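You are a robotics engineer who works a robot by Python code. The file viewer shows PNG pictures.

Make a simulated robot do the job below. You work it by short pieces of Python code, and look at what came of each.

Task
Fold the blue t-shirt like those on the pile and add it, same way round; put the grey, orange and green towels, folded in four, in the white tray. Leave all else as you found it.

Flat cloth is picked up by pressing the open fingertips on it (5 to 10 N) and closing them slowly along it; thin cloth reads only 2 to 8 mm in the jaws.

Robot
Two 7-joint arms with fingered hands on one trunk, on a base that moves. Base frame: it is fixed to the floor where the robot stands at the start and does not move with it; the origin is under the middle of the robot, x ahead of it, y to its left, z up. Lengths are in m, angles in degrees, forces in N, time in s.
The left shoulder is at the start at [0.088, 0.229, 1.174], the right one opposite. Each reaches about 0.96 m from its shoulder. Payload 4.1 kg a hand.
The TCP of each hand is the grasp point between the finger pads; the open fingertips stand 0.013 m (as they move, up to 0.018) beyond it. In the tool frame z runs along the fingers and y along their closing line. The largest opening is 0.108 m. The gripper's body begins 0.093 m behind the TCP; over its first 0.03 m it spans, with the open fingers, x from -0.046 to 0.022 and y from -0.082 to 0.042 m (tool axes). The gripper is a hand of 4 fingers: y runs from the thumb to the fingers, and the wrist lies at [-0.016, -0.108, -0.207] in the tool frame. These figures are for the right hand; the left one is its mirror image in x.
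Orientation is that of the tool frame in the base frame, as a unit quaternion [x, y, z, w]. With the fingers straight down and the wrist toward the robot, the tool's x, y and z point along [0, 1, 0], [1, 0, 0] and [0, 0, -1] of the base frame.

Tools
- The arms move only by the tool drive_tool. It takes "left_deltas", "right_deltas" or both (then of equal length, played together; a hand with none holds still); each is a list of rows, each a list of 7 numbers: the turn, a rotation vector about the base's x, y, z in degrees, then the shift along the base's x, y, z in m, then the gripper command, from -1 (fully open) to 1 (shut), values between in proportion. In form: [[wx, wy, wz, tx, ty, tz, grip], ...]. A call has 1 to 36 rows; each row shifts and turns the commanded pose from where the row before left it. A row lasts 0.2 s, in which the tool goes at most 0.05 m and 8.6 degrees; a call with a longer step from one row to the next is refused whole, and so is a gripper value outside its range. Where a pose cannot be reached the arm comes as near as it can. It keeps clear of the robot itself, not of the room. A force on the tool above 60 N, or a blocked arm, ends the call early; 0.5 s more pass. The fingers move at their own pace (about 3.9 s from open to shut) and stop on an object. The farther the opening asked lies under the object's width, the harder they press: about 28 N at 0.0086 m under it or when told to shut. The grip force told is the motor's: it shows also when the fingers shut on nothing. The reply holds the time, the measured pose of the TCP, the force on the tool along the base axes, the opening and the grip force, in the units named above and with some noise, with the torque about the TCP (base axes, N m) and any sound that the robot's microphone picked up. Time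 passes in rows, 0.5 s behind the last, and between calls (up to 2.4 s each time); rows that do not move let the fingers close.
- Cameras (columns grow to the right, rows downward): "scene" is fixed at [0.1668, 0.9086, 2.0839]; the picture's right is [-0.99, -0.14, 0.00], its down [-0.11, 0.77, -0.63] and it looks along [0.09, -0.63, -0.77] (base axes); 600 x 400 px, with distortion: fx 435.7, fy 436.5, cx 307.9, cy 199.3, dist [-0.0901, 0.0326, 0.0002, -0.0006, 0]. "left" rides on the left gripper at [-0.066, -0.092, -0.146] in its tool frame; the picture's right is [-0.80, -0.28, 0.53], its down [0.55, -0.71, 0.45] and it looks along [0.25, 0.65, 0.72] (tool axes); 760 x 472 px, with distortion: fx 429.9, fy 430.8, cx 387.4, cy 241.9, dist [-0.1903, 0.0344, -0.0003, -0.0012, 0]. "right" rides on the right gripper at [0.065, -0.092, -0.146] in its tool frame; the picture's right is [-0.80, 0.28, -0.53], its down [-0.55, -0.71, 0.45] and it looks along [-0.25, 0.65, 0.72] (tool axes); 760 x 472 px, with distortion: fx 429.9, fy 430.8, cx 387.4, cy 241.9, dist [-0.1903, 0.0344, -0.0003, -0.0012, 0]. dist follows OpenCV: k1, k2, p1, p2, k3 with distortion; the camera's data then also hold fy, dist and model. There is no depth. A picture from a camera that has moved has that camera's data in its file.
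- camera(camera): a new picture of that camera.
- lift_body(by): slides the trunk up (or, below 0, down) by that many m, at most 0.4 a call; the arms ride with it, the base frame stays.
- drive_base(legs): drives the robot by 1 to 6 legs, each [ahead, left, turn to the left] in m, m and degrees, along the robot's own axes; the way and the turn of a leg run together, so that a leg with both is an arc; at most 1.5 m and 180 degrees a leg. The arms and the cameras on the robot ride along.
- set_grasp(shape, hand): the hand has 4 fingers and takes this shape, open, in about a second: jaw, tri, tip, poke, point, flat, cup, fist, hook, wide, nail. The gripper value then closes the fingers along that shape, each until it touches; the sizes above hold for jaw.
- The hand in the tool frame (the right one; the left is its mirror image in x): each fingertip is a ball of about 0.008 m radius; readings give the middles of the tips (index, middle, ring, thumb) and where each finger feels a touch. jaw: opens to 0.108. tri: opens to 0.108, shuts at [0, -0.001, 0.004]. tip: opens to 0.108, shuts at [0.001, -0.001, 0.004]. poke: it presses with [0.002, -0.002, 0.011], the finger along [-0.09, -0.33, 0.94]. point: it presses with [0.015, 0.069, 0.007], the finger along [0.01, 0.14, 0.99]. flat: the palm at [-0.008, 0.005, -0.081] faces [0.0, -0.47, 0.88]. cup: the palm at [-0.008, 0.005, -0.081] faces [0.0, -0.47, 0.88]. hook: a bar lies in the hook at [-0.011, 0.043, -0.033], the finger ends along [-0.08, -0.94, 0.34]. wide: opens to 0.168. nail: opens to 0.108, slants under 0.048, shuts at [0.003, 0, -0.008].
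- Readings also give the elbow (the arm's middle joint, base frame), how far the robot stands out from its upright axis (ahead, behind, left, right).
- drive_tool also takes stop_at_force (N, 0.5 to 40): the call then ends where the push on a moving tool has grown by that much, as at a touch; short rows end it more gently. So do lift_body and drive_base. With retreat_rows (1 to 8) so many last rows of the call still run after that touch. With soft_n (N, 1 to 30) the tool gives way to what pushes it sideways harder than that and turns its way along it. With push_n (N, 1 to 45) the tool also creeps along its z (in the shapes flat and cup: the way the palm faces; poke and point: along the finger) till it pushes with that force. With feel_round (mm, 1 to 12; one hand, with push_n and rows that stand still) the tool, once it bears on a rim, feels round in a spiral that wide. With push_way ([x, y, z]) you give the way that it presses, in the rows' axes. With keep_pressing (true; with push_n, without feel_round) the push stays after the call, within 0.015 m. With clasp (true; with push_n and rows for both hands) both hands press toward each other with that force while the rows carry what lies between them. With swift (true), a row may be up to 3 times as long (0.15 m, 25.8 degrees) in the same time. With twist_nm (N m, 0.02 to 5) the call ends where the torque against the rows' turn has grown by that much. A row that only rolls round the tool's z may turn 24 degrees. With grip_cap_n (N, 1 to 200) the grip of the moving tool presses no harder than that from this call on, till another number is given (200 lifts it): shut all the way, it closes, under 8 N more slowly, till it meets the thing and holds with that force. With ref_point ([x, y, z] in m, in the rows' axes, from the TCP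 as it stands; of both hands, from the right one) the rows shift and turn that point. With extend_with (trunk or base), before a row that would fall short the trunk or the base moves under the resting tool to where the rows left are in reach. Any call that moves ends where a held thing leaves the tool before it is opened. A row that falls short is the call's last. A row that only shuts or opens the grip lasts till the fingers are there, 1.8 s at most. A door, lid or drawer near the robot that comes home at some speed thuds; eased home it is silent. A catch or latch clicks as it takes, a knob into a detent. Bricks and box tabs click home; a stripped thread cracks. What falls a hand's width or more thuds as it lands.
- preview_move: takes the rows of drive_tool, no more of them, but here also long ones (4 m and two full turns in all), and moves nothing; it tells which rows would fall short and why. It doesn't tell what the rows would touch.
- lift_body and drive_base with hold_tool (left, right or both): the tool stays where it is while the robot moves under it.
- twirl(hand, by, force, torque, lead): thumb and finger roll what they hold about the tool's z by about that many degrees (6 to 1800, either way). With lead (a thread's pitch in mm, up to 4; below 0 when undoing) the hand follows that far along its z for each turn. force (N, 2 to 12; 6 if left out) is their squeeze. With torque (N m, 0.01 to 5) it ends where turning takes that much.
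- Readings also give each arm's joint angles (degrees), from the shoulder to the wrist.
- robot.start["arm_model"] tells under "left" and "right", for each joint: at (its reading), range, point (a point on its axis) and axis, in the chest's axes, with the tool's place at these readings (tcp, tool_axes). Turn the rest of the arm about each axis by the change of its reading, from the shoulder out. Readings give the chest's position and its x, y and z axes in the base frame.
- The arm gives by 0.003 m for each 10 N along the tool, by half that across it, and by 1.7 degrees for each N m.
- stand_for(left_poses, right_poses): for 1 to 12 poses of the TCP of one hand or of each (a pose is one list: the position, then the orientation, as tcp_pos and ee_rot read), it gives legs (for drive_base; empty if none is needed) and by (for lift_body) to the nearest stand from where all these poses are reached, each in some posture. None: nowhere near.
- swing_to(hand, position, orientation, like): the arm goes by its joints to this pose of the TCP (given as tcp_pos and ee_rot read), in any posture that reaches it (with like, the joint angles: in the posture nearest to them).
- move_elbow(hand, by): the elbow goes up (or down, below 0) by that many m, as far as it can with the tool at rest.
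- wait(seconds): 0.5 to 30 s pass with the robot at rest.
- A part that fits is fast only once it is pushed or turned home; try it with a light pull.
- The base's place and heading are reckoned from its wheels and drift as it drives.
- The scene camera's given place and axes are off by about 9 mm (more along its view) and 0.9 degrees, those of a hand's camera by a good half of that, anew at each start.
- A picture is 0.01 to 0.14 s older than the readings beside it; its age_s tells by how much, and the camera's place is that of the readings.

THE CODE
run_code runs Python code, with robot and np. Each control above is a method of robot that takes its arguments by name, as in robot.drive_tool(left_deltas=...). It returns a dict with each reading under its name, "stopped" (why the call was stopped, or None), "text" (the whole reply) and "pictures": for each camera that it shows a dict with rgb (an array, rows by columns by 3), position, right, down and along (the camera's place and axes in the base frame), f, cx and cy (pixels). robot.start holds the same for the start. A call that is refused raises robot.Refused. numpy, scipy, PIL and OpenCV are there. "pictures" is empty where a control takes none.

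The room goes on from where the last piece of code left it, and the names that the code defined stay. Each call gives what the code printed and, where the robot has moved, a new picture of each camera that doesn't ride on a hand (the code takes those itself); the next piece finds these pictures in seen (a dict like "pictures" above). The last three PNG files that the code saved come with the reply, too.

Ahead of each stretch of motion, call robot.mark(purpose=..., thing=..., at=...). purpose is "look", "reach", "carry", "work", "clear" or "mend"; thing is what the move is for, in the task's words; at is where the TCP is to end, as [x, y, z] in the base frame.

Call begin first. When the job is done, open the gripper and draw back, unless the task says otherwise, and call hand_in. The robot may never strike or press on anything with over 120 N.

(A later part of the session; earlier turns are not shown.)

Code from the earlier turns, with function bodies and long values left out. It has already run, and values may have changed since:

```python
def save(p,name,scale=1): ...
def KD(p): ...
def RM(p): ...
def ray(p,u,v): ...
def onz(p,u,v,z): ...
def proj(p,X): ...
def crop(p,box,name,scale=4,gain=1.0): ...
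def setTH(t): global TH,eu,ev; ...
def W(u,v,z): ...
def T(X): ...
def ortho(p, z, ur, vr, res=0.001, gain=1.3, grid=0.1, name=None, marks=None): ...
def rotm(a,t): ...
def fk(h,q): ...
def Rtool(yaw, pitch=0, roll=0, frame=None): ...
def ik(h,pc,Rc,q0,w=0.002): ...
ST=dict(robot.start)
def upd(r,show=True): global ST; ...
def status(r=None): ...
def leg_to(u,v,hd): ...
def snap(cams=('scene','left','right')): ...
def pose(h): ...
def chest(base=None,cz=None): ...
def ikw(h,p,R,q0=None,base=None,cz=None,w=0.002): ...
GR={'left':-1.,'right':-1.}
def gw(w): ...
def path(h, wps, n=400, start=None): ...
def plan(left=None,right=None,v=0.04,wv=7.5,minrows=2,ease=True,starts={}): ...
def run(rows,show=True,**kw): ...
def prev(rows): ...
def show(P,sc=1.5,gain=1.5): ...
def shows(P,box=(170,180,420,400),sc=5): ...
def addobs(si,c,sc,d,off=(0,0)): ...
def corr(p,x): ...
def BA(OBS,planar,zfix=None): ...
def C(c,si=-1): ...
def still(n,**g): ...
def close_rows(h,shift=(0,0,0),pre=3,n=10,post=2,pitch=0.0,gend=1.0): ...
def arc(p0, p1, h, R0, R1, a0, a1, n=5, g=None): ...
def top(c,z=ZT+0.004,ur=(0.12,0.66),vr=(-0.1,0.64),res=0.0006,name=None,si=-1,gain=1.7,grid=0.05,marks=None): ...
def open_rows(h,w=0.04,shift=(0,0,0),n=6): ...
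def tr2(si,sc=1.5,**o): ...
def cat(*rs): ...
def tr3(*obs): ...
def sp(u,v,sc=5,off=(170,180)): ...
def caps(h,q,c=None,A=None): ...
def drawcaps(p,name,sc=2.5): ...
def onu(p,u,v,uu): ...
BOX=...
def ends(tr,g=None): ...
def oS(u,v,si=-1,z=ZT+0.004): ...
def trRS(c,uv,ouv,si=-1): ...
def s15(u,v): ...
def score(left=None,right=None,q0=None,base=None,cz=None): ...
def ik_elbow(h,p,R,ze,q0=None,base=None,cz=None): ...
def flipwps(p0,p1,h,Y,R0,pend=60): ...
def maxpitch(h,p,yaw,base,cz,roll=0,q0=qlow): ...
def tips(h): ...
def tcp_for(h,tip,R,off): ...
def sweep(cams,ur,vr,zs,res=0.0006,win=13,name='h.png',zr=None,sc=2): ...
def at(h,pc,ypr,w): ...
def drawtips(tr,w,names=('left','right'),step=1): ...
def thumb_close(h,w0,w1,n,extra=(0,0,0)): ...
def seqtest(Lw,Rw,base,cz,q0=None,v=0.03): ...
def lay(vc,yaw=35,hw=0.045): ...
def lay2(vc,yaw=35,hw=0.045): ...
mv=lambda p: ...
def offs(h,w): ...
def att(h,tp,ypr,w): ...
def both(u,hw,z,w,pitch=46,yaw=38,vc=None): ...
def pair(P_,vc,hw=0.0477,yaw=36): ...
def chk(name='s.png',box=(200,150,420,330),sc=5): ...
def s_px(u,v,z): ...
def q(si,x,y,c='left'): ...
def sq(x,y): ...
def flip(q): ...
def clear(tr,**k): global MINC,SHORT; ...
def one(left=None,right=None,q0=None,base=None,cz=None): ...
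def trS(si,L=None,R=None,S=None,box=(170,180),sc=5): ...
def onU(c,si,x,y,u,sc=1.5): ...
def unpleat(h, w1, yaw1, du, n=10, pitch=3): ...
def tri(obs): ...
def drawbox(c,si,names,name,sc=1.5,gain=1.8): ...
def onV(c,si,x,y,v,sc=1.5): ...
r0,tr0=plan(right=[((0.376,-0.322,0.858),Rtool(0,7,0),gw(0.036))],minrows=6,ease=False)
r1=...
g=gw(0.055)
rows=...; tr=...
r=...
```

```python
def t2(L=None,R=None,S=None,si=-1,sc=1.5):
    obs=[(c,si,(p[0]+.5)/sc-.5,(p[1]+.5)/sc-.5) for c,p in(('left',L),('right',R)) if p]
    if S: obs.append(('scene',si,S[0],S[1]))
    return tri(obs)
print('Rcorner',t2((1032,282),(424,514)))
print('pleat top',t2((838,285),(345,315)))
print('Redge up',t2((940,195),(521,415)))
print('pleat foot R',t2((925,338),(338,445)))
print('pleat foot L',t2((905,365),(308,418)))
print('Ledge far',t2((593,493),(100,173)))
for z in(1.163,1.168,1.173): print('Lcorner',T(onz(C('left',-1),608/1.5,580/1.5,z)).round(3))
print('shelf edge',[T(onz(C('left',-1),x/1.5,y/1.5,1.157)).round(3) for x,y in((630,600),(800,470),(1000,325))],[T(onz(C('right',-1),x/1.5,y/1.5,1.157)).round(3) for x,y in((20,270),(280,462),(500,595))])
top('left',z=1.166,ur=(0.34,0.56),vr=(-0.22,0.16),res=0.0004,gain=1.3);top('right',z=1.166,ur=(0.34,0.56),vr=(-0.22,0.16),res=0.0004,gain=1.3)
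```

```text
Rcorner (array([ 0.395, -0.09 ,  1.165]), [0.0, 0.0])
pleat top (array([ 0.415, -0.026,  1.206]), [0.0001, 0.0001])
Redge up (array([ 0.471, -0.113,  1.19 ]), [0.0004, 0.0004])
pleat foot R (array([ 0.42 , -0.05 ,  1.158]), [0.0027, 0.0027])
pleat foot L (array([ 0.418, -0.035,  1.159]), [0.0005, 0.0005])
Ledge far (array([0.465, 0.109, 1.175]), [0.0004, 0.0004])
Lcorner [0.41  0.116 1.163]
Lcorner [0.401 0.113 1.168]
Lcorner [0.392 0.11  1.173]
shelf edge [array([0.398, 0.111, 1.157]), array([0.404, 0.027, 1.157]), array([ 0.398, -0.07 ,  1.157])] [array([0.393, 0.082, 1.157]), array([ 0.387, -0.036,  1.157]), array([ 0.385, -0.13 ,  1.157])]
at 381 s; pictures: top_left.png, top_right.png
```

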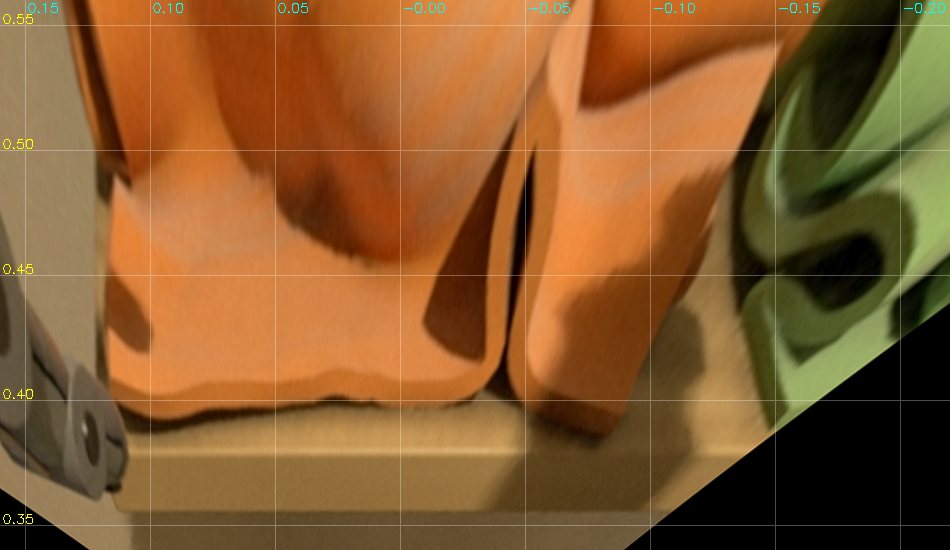

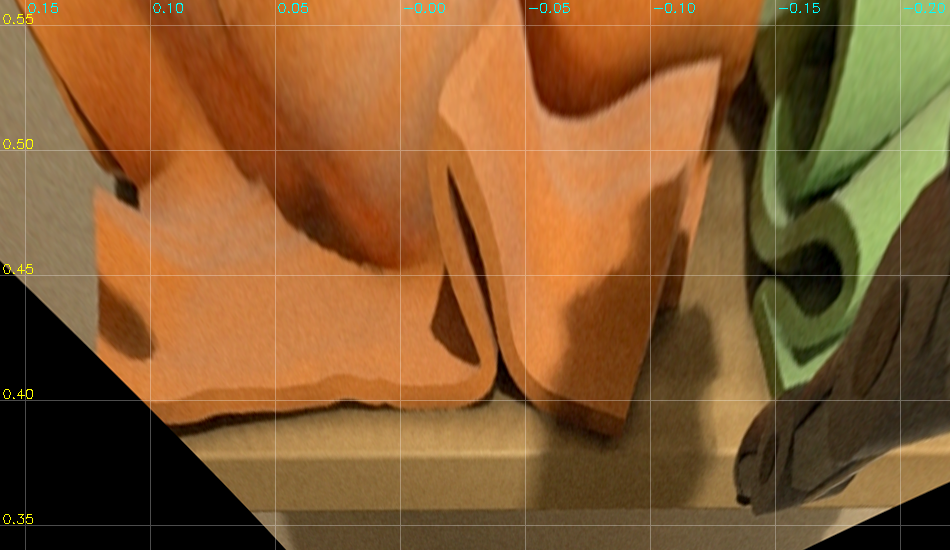

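```python
w=0.058;YL,YR,PT=-13,4,41
pl,tl=at('left',(0.434,0.079,1.179),(YL,PT,0),w);pr,trr=at('right',(0.430,-0.074,1.181),(YR,PT,0),w)
print(pl,tl.round(3),pr,trr.round(3),sep='\n')
robot.mark(purpose='reach',thing='orange towel',at=list(W(*pr)))
rows,tr=plan(left=[(pl+[-0.012,0.002,0.028],Rtool(YL,PT-1,0),gw(w)),(pl,Rtool(YL,PT,0),gw(w))],right=[(pr+[-0.012,-0.006,0.028],Rtool(YR,PT-1,0),gw(w)),(pr,Rtool(YR,PT,0),gw(w))],v=0.018,wv=4)
clear(tr);r=prev(rows)
if MINC>0.008 and 'every row' in r['text']:
    r=run(rows);P=snap();show(P,1.5,1.4);print(np.round(tips('left'),3),np.round(tips('right'),3))
```

```text
[0.4045 0.0854 1.1581]
[[0.432 0.07  1.179]
 [0.436 0.088 1.179]
 [0.438 0.106 1.182]
 [0.38  0.094 1.132]]
[ 0.3999 -0.0758  1.1601]
[[ 0.429 -0.065  1.181]
 [ 0.431 -0.083  1.181]
 [ 0.429 -0.101  1.184]
 [ 0.374 -0.081  1.134]]
n 8 short {} {('left', 'shelf'): ((0.013), 'fing', 7), ('left', 'brk1'): ((0.034), 'fing', 7), ('left', 'towels'): ((0.046), 'palm', 7), ('right', 'shelf'): ((0.015), 'fing', 7), ('right', 'towels'): ((0.054), 'palm', 7), 'arms': ((0.036), 'cam', 'cam', 7)} {'left': array([  88.,   60.,  -71.,  116., -155.,   62.,  -96.]), 'right': array([  68.,   48.,  -43.,  118., -162.,   83., -115.])}
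7 rows; every row is in reach
left fingertips at the last pose, as now bent (base frame): [[0.389, 0.198, 1.178], [0.388, 0.217, 1.178], [0.385, 0.235, 1.181], [0.335, 0.206, 1.133]]
right fingertips at the last pose, as now bent (base frame): [[0.427, 0.067, 1.179], [0.434, 0.051, 1.179], [0.439, 0.033, 1.183], [0.382, 0.037, 1.134]]
t=383.8 stopped=None
 L uvz=[0.4055 0.086  1.157 ] w=0.0574 gf=0.0 F=[-2.3  0.2 -0.5] q=[  88   60  -71  116 -155   62  -97] elb=[0.09 0.47 1.3 ]
 R uvz=[ 0.3997 -0.0753  1.1592] w=0.0574 gf=0.1 F=[1.1 0.1 0.7] q=[  69   48  -43  118 -162   84 -115] elb=[ 0.12 -0.43  1.18]
 base uv=[-0.3    0.003] hd=18.2 chest z=1.206
snap 105
[[0.433 0.07  1.178]
 [0.437 0.088 1.178]
 [0.439 0.107 1.182]
 [0.381 0.096 1.131]] [[ 0.429 -0.064  1.18 ]
 [ 0.43  -0.082  1.18 ]
 [ 0.429 -0.1    1.183]
 [ 0.374 -0.081  1.132]]
at 384 s; pictures: scene, l.png, r.png
```

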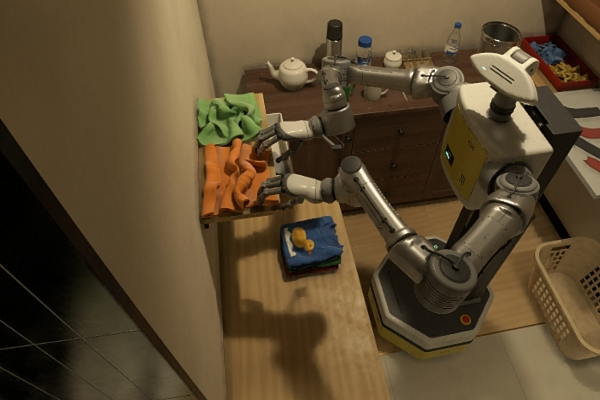

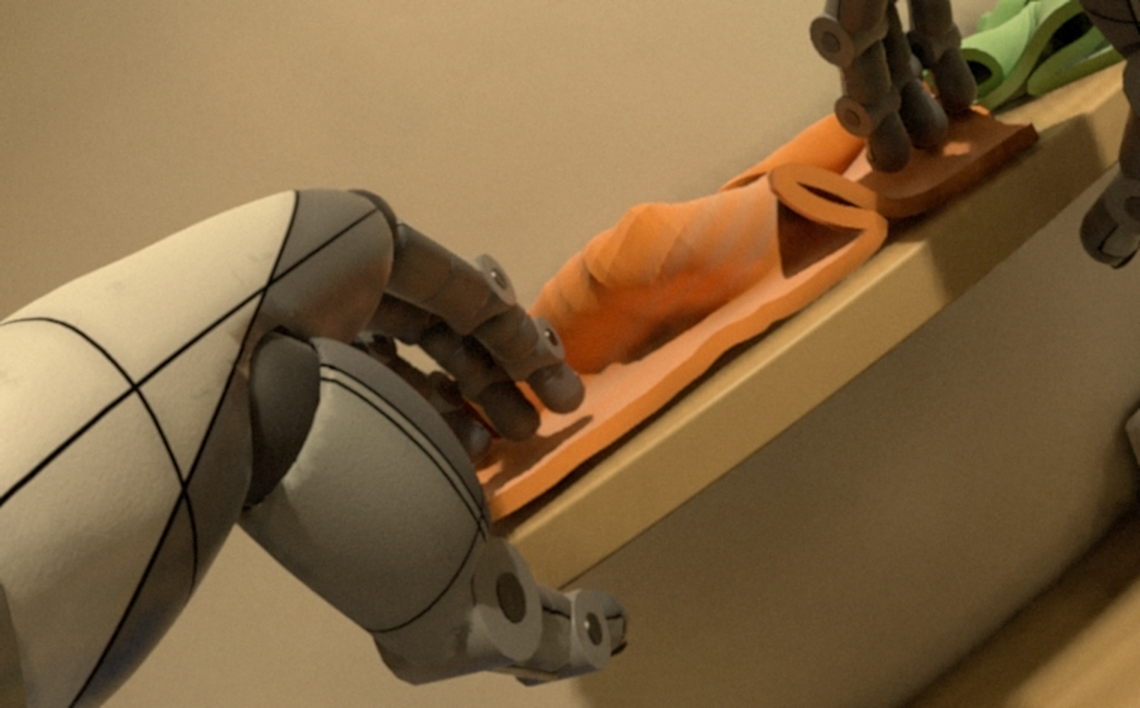

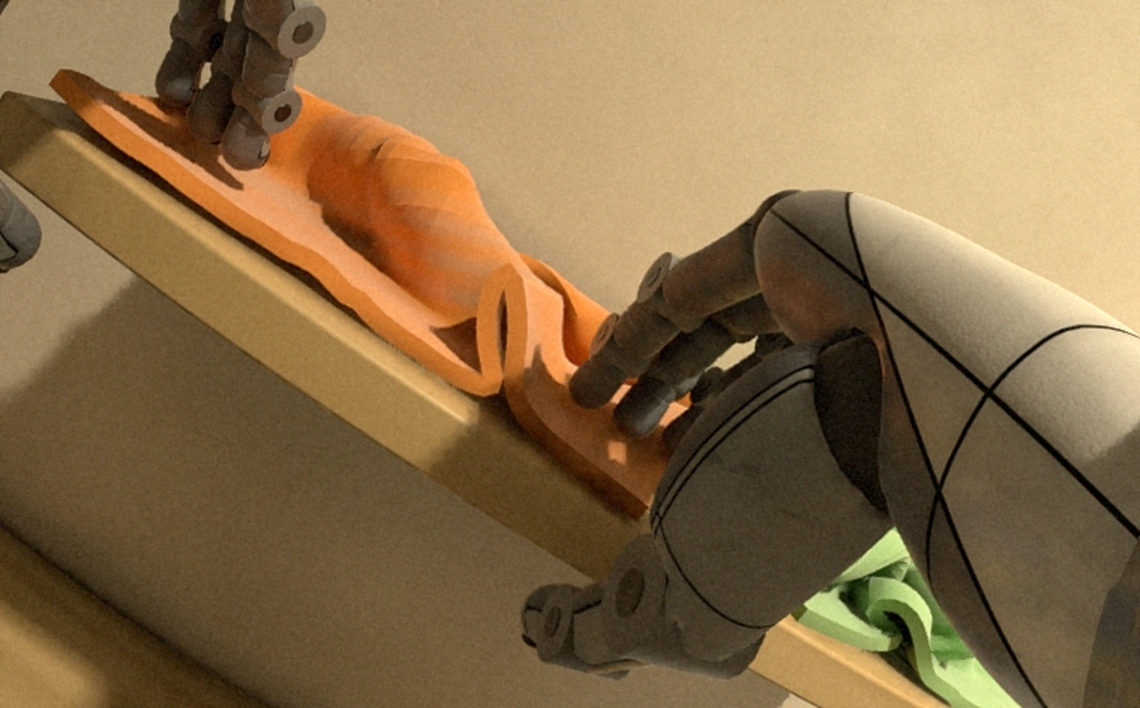

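```python
robot.mark(purpose='reach',thing='orange towel',at=list(W(0.365,-0.09,1.151)))
rows={h+'_deltas':[[0,0,0,0,0,-0.002,GR[h]]]*2+[[0,0,0,0,0,0,GR[h]]]*3 for h in('left','right')}
r=run(rows,push_n=4.5,push_way=[0,0,-1]);tl,trr=np.array(tips('left')),np.array(tips('right'));print(tl.round(4),trr.round(4))
if not r['stopped'] and tl[:2,2].mean()<1.175 and trr[:2,2].mean()<1.178:
    pl=T(pose('left')[0]);pr=T(pose('right')[0])
    dl=0.396-tl[:2,0].mean();dr=0.396-trr[:2,0].mean()
    rows,tr=plan(left=[(pl+[dl,0.002,-0.0005],Rtool(-11,PT,0),None)],right=[(pr+[dr,-0.014,-0.001],Rtool(6,PT,0),None)],v=0.008,wv=3)
    clear(tr);r=prev(rows)
    if 'every row' in r['text']:
        r=run(rows);print(np.round(tips('left'),3),np.round(tips('right'),3))
P=snap();show(P,1.5,1.4)
```

```text
t=385.3 stopped=None
 L uvz=[0.4041 0.0866 1.1473] w=0.0596 gf=0.1 F=[-2.9  0.7  4.9] q=[  87   60  -71  117 -157   62  -96] elb=[0.09 0.47 1.29]
 R uvz=[ 0.399  -0.075   1.1531] w=0.0576 gf=0.0 F=[1.  0.2 2.2] q=[  68   48  -43  119 -163   84 -115] elb=[ 0.12 -0.43  1.17]
 base uv=[-0.3    0.003] hd=18.2 chest z=1.206
[[0.4325 0.0701 1.169 ]
 [0.4364 0.0883 1.1697]
 [0.4376 0.1073 1.1722]
 [0.3795 0.0969 1.121 ]] [[ 0.4282 -0.0641  1.1736]
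 [ 0.4295 -0.0816  1.1739]
 [ 0.4281 -0.0994  1.1769]
 [ 0.3728 -0.0808  1.1259]]
n 8 short {} {('left', 'shelf'): ((0.002), 'fing', 2), ('left', 'brk1'): ((0.024), 'fing', 0), ('left', 'towels'): ((0.045), 'palm', 0), ('right', 'shelf'): ((0.008), 'fing', 0), ('right', 'towels'): ((0.053), 'palm', 0), 'arms': ((0.038), 'cam', 'cam', 0)} {'left': array([  87.,   60.,  -70.,  123., -156.,   70.,  -93.]), 'right': array([  66.,   52.,  -42.,  124., -160.,   84., -114.])}
7 rows; every row is in reach
left fingertips at the last pose, as now bent (base frame): [[0.355, 0.19, 1.165], [0.353, 0.208, 1.165], [0.348, 0.226, 1.167], [0.296, 0.196, 1.117]]
right fingertips at the last pose, as now bent (base frame): [[0.4, 0.045, 1.172], [0.408, 0.029, 1.172], [0.413, 0.012, 1.175], [0.354, 0.011, 1.124]]
t=387.2 stopped=None
 L uvz=[0.3672 0.0877 1.1479] w=0.0589 gf=0.1 F=[1.1 1.  8.9] q=[  87   60  -70  124 -156   70  -94] elb=[0.08 0.47 1.3 ]
 R uvz=[ 0.3668 -0.0898  1.1515] w=0.0581 gf=0.0 F=[3.6 1.3 0. ] q=[  66   52  -42  125 -160   84 -113] elb=[ 0.1  -0.45  1.17]
 base uv=[-0.3    0.003] hd=18.2 chest z=1.206
[[0.396 0.072 1.169]
 [0.4   0.091 1.17 ]
 [0.4   0.109 1.173]
 [0.342 0.097 1.122]] [[ 0.396 -0.078  1.174]
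 [ 0.398 -0.096  1.173]
 [ 0.397 -0.114  1.175]
 [ 0.341 -0.096  1.124]]
snap 106
at 387 s; pictures: scene, l.png, r.png
```

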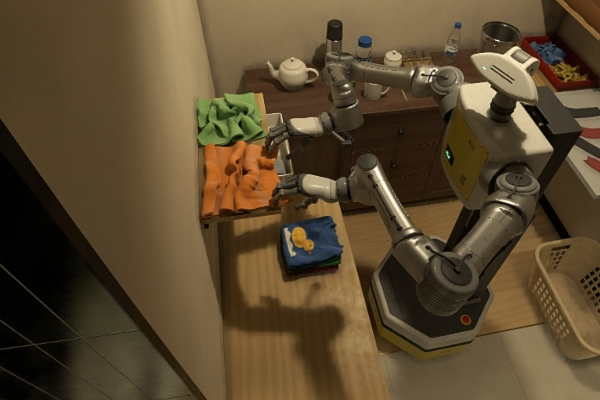

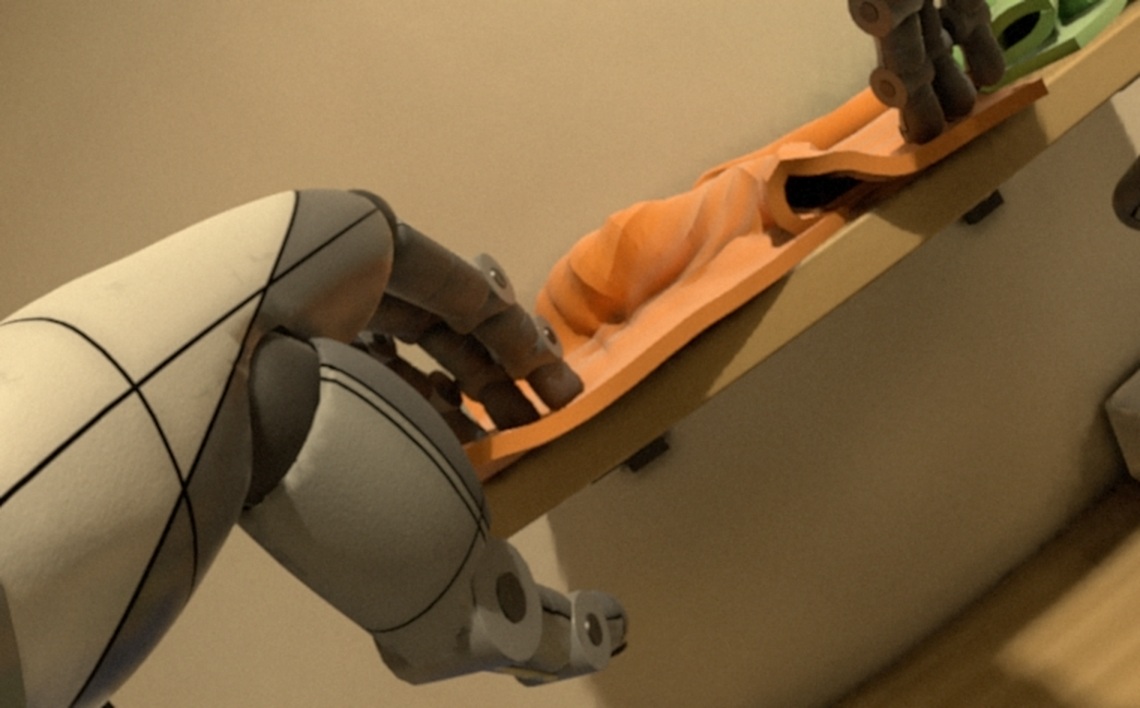

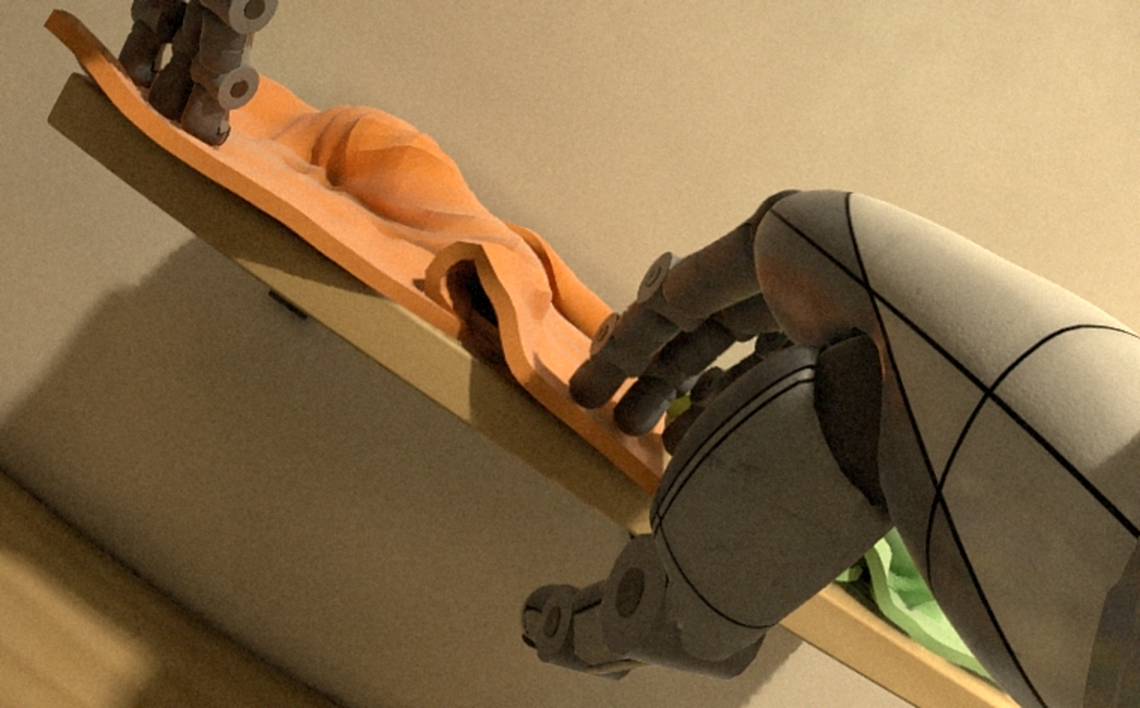

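```python
print('Rcorner',t2((1044,80),(668,478)))
print('R edge',t2((915,160),(533,375)))
print('L edge',t2((590,403),(205,160)),t2((520,428),(140,105)))
for x,y in((530,372),(590,420),(650,470)): print(T(onz(C('right',-1),x/1.5,y/1.5,1.165)).round(3),T(onz(C('right',-1),x/1.5,y/1.5,1.162)).round(3))
top('scene',z=1.166,ur=(0.3,0.66),vr=(-0.24,0.16),res=0.0004,gain=1.4)
```

```text
Rcorner (array([ 0.371, -0.108,  1.165]), [0.0007, 0.0007])
R edge (array([ 0.385, -0.059,  1.165]), [0.0001, 0.0001])
L edge (array([0.405, 0.071, 1.158]), [0.001, 0.001]) (array([0.388, 0.092, 1.165]), [0.0029, 0.0029])
[ 0.387 -0.058  1.165] [ 0.404 -0.06   1.162]
[ 0.379 -0.08   1.165] [ 0.395 -0.084  1.162]
[ 0.368 -0.101  1.165] [ 0.383 -0.106  1.162]
at 387 s; pictures: top_scene.png
```

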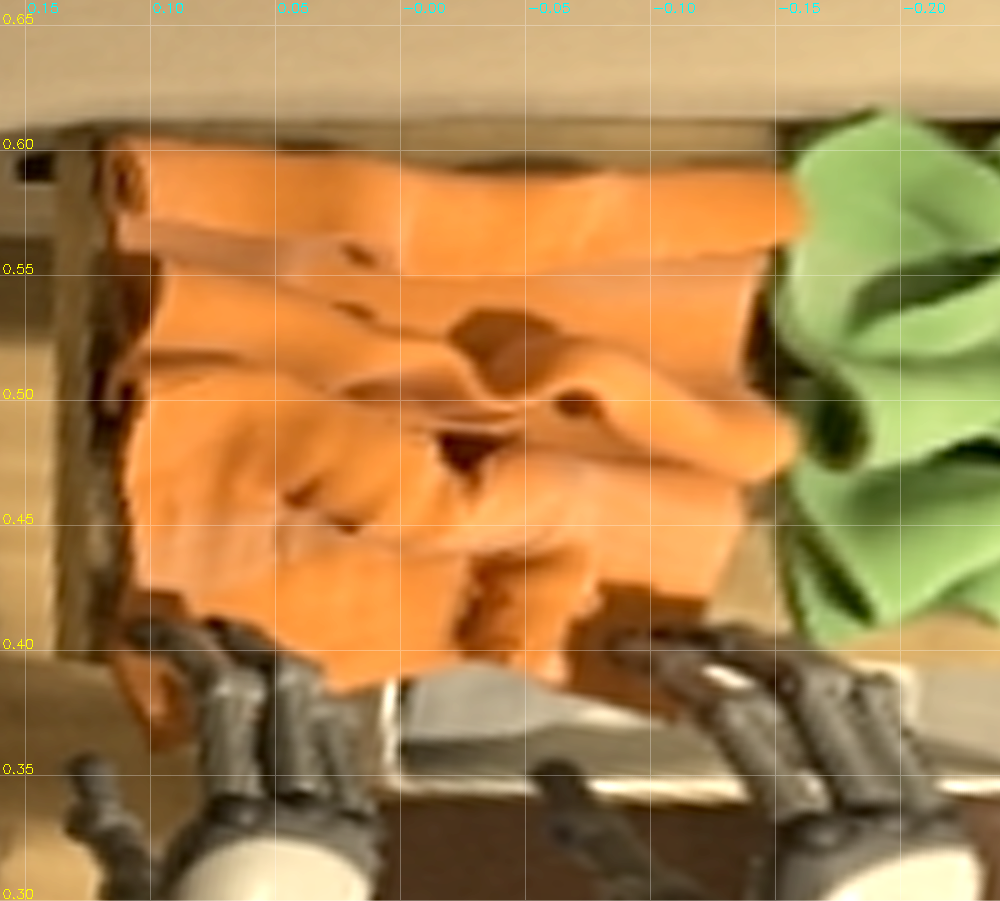

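```python
pl=T(pose('left')[0]);pr=T(pose('right')[0])
Rr=Rtool(6,PT,0)
r1,tr=plan(right=[(pr+[0.003,0,0.006],Rr,None),(pr+[0.014,0,0.006],Rr,None),(pr+[0.016,0,-0.0042],Rr,None)],v=0.008,wv=3,ease=False)
r2,tr2_=plan(right=[(pr+[-0.004,-0.004,-0.0042],Rr,None)],left=[(pl+[-0.004,0,0.0],None,None)],v=0.006,starts={**ends(tr)},ease=False,minrows=4)
rows=cat(r1,still(1,right=None),r2);r=prev(rows)
if 'every row' in r['text']:
    r=run(rows);print(np.round(tips('left'),3),np.round(tips('right'),3))
P=snap();show(P,1.5,1.4)
```

```text
9 rows; every row is in reach
left fingertips at the last pose, as now bent (base frame): [[0.35, 0.188, 1.164], [0.348, 0.206, 1.164], [0.344, 0.225, 1.167], [0.292, 0.195, 1.117]]
right fingertips at the last pose, as now bent (base frame): [[0.398, 0.041, 1.168], [0.406, 0.024, 1.168], [0.41, 0.007, 1.171], [0.352, 0.006, 1.12]]
t=389.6 stopped=None
 L uvz=[0.3628 0.0878 1.1486] w=0.0576 gf=0.1 F=[ 1.2 -0.1  8.8] q=[  87   61  -70  125 -156   71  -93] elb=[0.08 0.47 1.3 ]
 R uvz=[ 0.3628 -0.0939  1.1494] w=0.0583 gf=0.1 F=[3.5 0.5 6.1] q=[  66   53  -42  126 -160   84 -113] elb=[ 0.1  -0.46  1.17]
 base uv=[-0.3    0.003] hd=18.2 chest z=1.206
[[0.392 0.073 1.169]
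 [0.395 0.092 1.169]
 [0.396 0.11  1.173]
 [0.338 0.097 1.122]] [[ 0.392 -0.082  1.171]
 [ 0.395 -0.101  1.17 ]
 [ 0.393 -0.117  1.173]
 [ 0.337 -0.101  1.122]]
snap 107
at 390 s; pictures: scene, l.png, r.png
```

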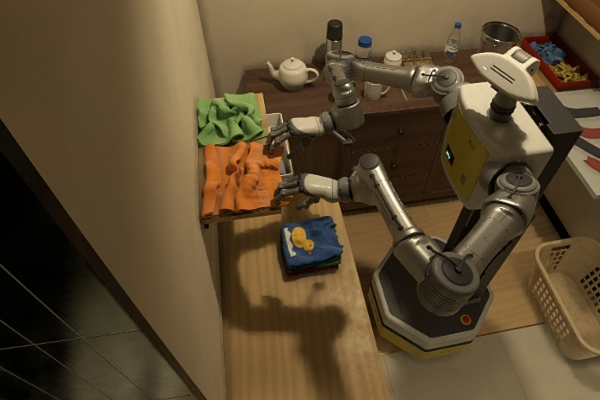

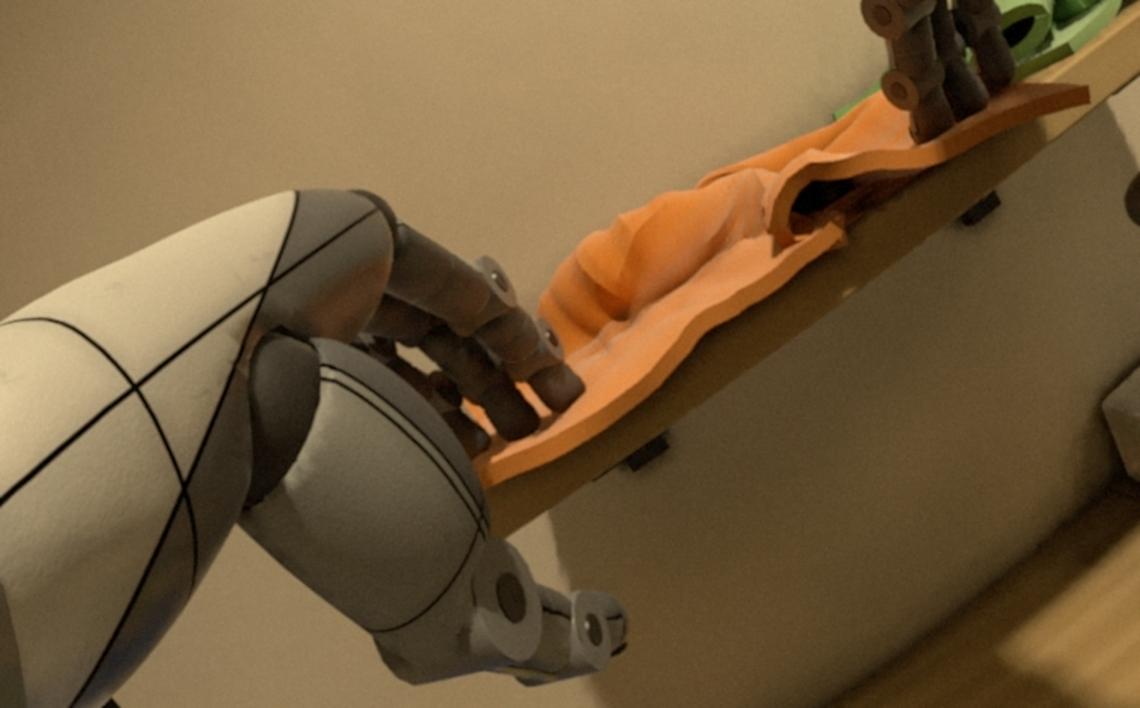

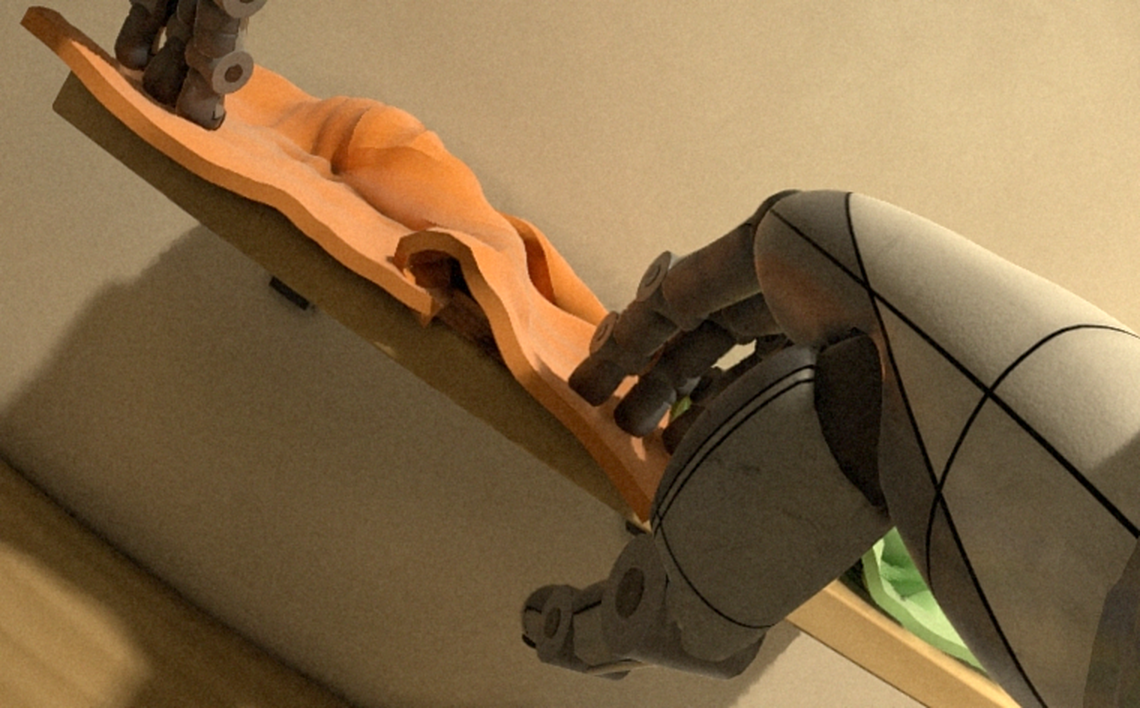

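```python
rows={h+'_deltas':thumb_close(h,0.058,0.008,11,(-0.001,0,0.001))+[[0]*6+[1]]*3 for h in('left','right')}
r=prev(rows)
if 'every row' in r['text']:
    r=run(rows,grip_cap_n=14);print(np.round(tips('left'),3),np.round(tips('right'),3))
P=snap();show(P,1.5,1.4)
```

```text
14 rows; every row is in reach
left fingertips at the last pose, as now bent (base frame): [[0.368, 0.191, 1.181], [0.365, 0.209, 1.181], [0.362, 0.227, 1.184], [0.31, 0.197, 1.135]]
right fingertips at the last pose, as now bent (base frame): [[0.415, 0.048, 1.186], [0.422, 0.031, 1.186], [0.427, 0.014, 1.189], [0.368, 0.014, 1.138]]
t=393.4 stopped=None
 L uvz=[0.3799 0.0848 1.1661] w=0.0077 gf=13.6 F=[0.9 0.1 7.5] q=[  89   60  -69  120 -154   68  -96] elb=[0.09 0.46 1.3 ]
 R uvz=[ 0.3801 -0.0913  1.1674] w=0.0061 gf=13.3 F=[1.1 0.5 4.2] q=[  68   52  -42  122 -158   82 -115] elb=[ 0.1  -0.45  1.19]
 base uv=[-0.3    0.003] hd=18.2 chest z=1.206
[[0.39  0.073 1.17 ]
 [0.392 0.093 1.171]
 [0.391 0.11  1.17 ]
 [0.376 0.084 1.162]] [[ 0.388 -0.082  1.17 ]
 [ 0.393 -0.1    1.173]
 [ 0.388 -0.117  1.171]
 [ 0.375 -0.091  1.16 ]]
snap 108
at 394 s; pictures: scene, l.png, r.png
```

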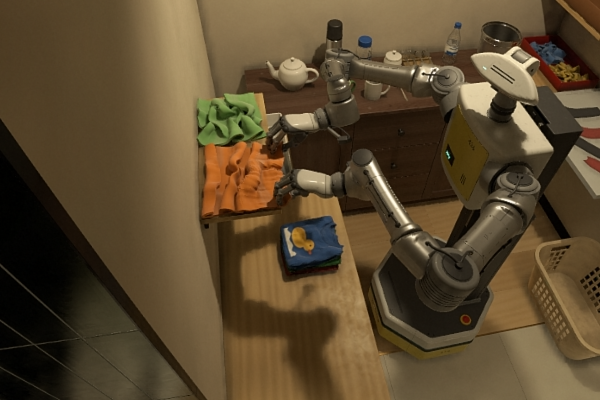

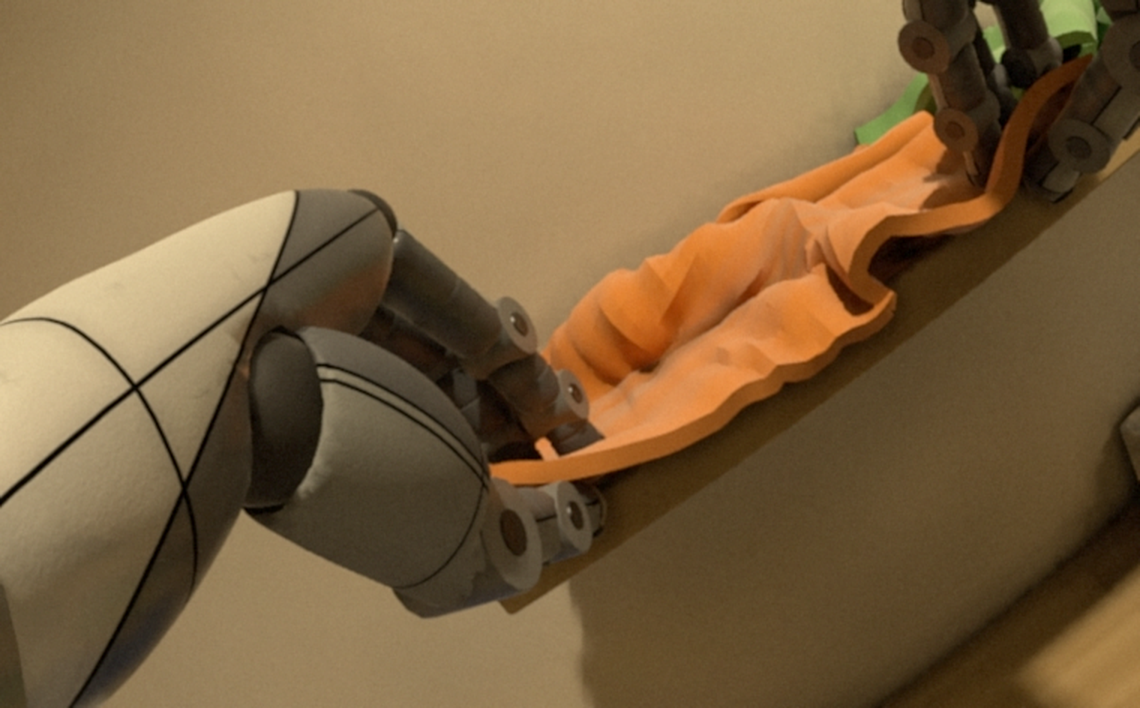

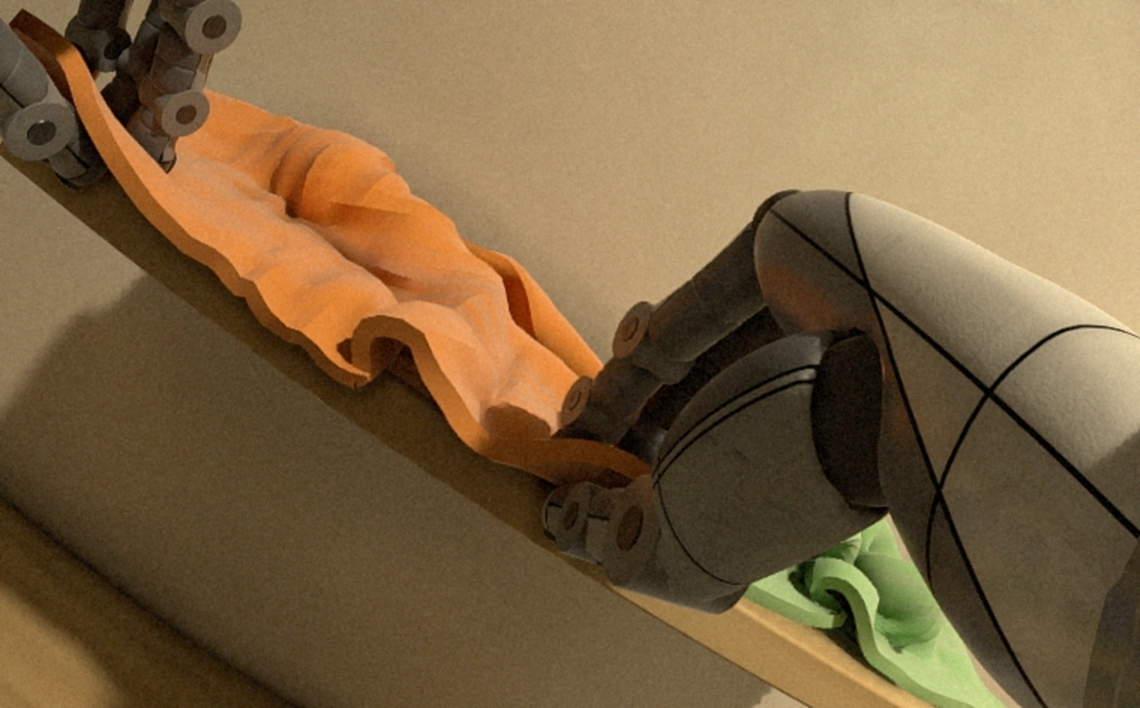

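```python
robot.mark(purpose='carry',thing='orange towel',at=list(W(0.28,-0.085,1.30)))
rows,tr=plan(left=[((0.368,0.092,1.182),Rtool(-10,40,0),None),((0.325,0.125,1.225),Rtool(-9,38,0),None),((0.28,0.14,1.30),Rtool(-8,35,0),None)],
             right=[((0.368,-0.092,1.183),Rtool(6,40,0),None),((0.325,-0.09,1.225),Rtool(6,38,0),None),((0.28,-0.085,1.30),Rtool(6,35,0),None)],v=0.016,wv=4)
clear(tr);r=prev(rows)
if 'every row' in r['text']:
    r=run(rows);P=snap();show(P,1.3,1.4);shows(P,box=(180,70,380,250),sc=5)
```

```text
n 14 short {} {('left', 'shelf'): ((0.022), 'fing', 0), ('left', 'brk1'): ((0.052), 'fing', 0), ('right', 'shelf'): ((0.023), 'fing', 0), 'arms': ((0.051), 'cam', 'cam', 0)} {'left': array([ 104.,   75.,  -61.,  125., -122.,   74., -107.]), 'right': array([  85.,   53.,  -32.,  124., -134.,  102., -117.])}
13 rows; every row is in reach
left fingertips at the last pose, as now bent (base frame): [[0.238, 0.212, 1.298], [0.233, 0.23, 1.299], [0.226, 0.246, 1.298], [0.221, 0.216, 1.291]]
right fingertips at the last pose, as now bent (base frame): [[0.298, 0.015, 1.298], [0.308, -0.001, 1.3], [0.309, -0.019, 1.299], [0.288, 0.002, 1.291]]
t=396.6 stopped=None
 L uvz=[0.2799 0.1405 1.2944] w=0.0061 gf=14.1 F=[-0.3 -1.6 -2.9] q=[ 104   75  -62  126 -122   74 -106] elb=[0.   0.51 1.39]
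 R uvz=[ 0.281  -0.0844  1.2977] w=0.0038 gf=14.7 F=[ 1.8  1.4 -1.7] q=[  86   55  -34  125 -133  100 -115] elb=[ 0.11 -0.44  1.3 ]
 base uv=[-0.3    0.003] hd=18.2 chest z=1.208
snap 109
at 397 s; pictures: scene, l.png, r.png, s.png
```

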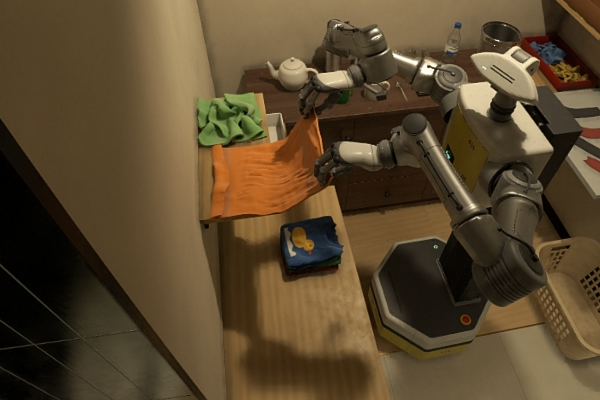

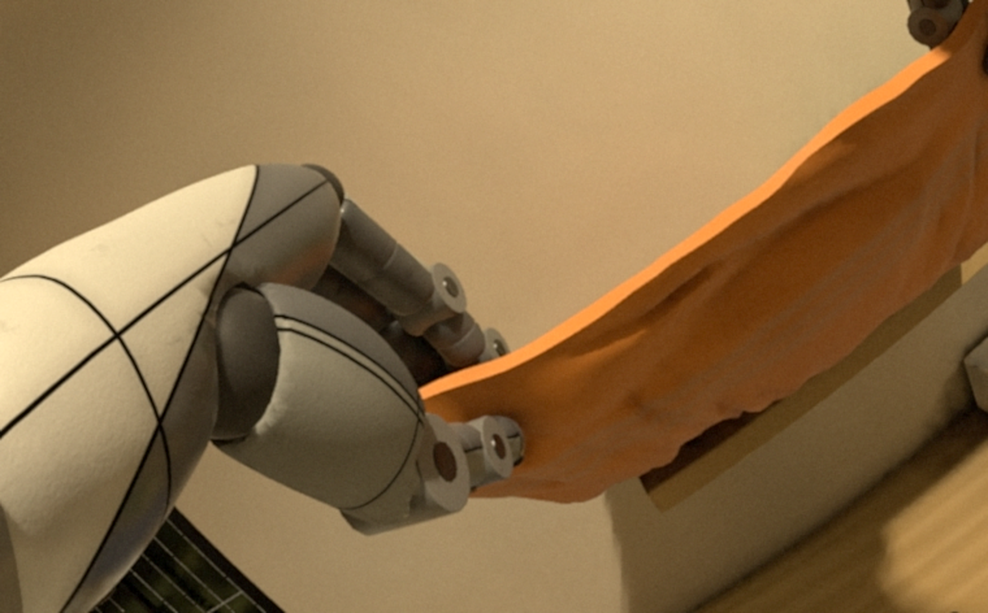

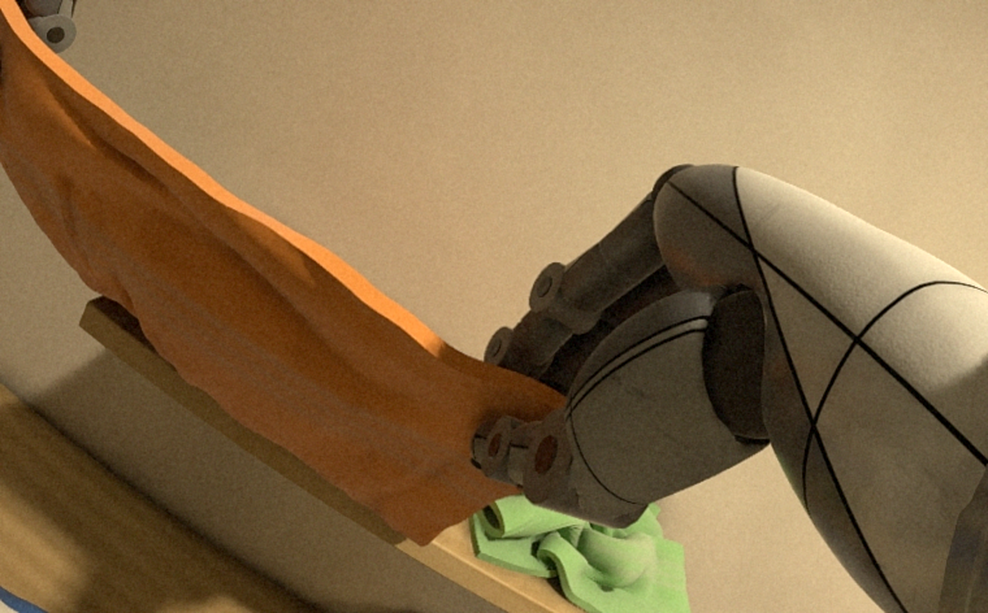

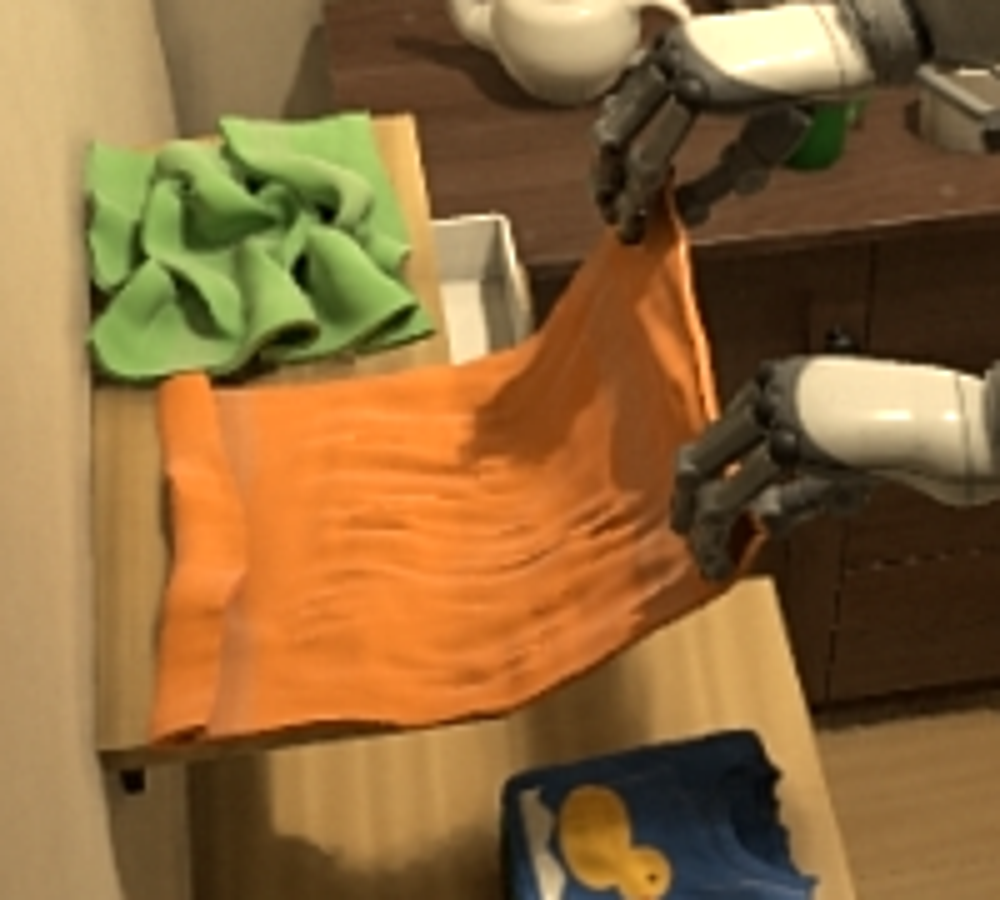

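```python
robot.mark(purpose='carry',thing='orange towel',at=list(W(0.20,-0.085,1.46)))
for ue,ze in((0.19,1.46),(0.21,1.46),(0.23,1.46)):
    rows,tr=plan(left=[((0.24,0.141,1.375),Rtool(-8,33,0),None),((ue,0.142,ze),Rtool(-8,30,0),None)],
             right=[((0.24,-0.085,1.378),Rtool(6,33,0),None),((ue,-0.085,ze+0.002),Rtool(6,30,0),None)],v=0.02,wv=4)
    clear(tr);r=prev(rows)
    if 'every row' in r['text'] and MINC>0.015:
        r=run(rows);P=snap();show(P,1.3,1.4);shows(P,box=(180,50,400,250),sc=4.5);break
```

```text
n 13 short {} {} {'left': array([ 122.,   75.,  -55.,  110.,  -98.,   88., -122.]), 'right': array([ 109.,   54.,  -28.,  109., -115.,  114., -122.])}
12 rows; every row is in reach
left fingertips at the last pose, as now bent (base frame): [[0.15, 0.185, 1.461], [0.146, 0.203, 1.462], [0.137, 0.22, 1.463], [0.134, 0.19, 1.457]]
right fingertips at the last pose, as now bent (base frame): [[0.21, -0.013, 1.461], [0.221, -0.028, 1.462], [0.219, -0.049, 1.462], [0.201, -0.026, 1.456]]
t=400.2 stopped=None
 L uvz=[0.1901 0.1418 1.4604] w=0.0056 gf=13.8 F=[-0.1 -3.2 -3.3] q=[ 122   75  -54  110  -98   88 -121] elb=[-0.03  0.49  1.46]
 R uvz=[ 0.1899 -0.085   1.4619] w=0.0025 gf=13.7 F=[ 1.4  2.8 -1.9] q=[ 118   63  -44  109 -105  102 -116] elb=[ 0.03 -0.43  1.46]
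 base uv=[-0.3    0.003] hd=18.2 chest z=1.208
snap 110
at 400 s; pictures: scene, l.png, r.png, s.png
```

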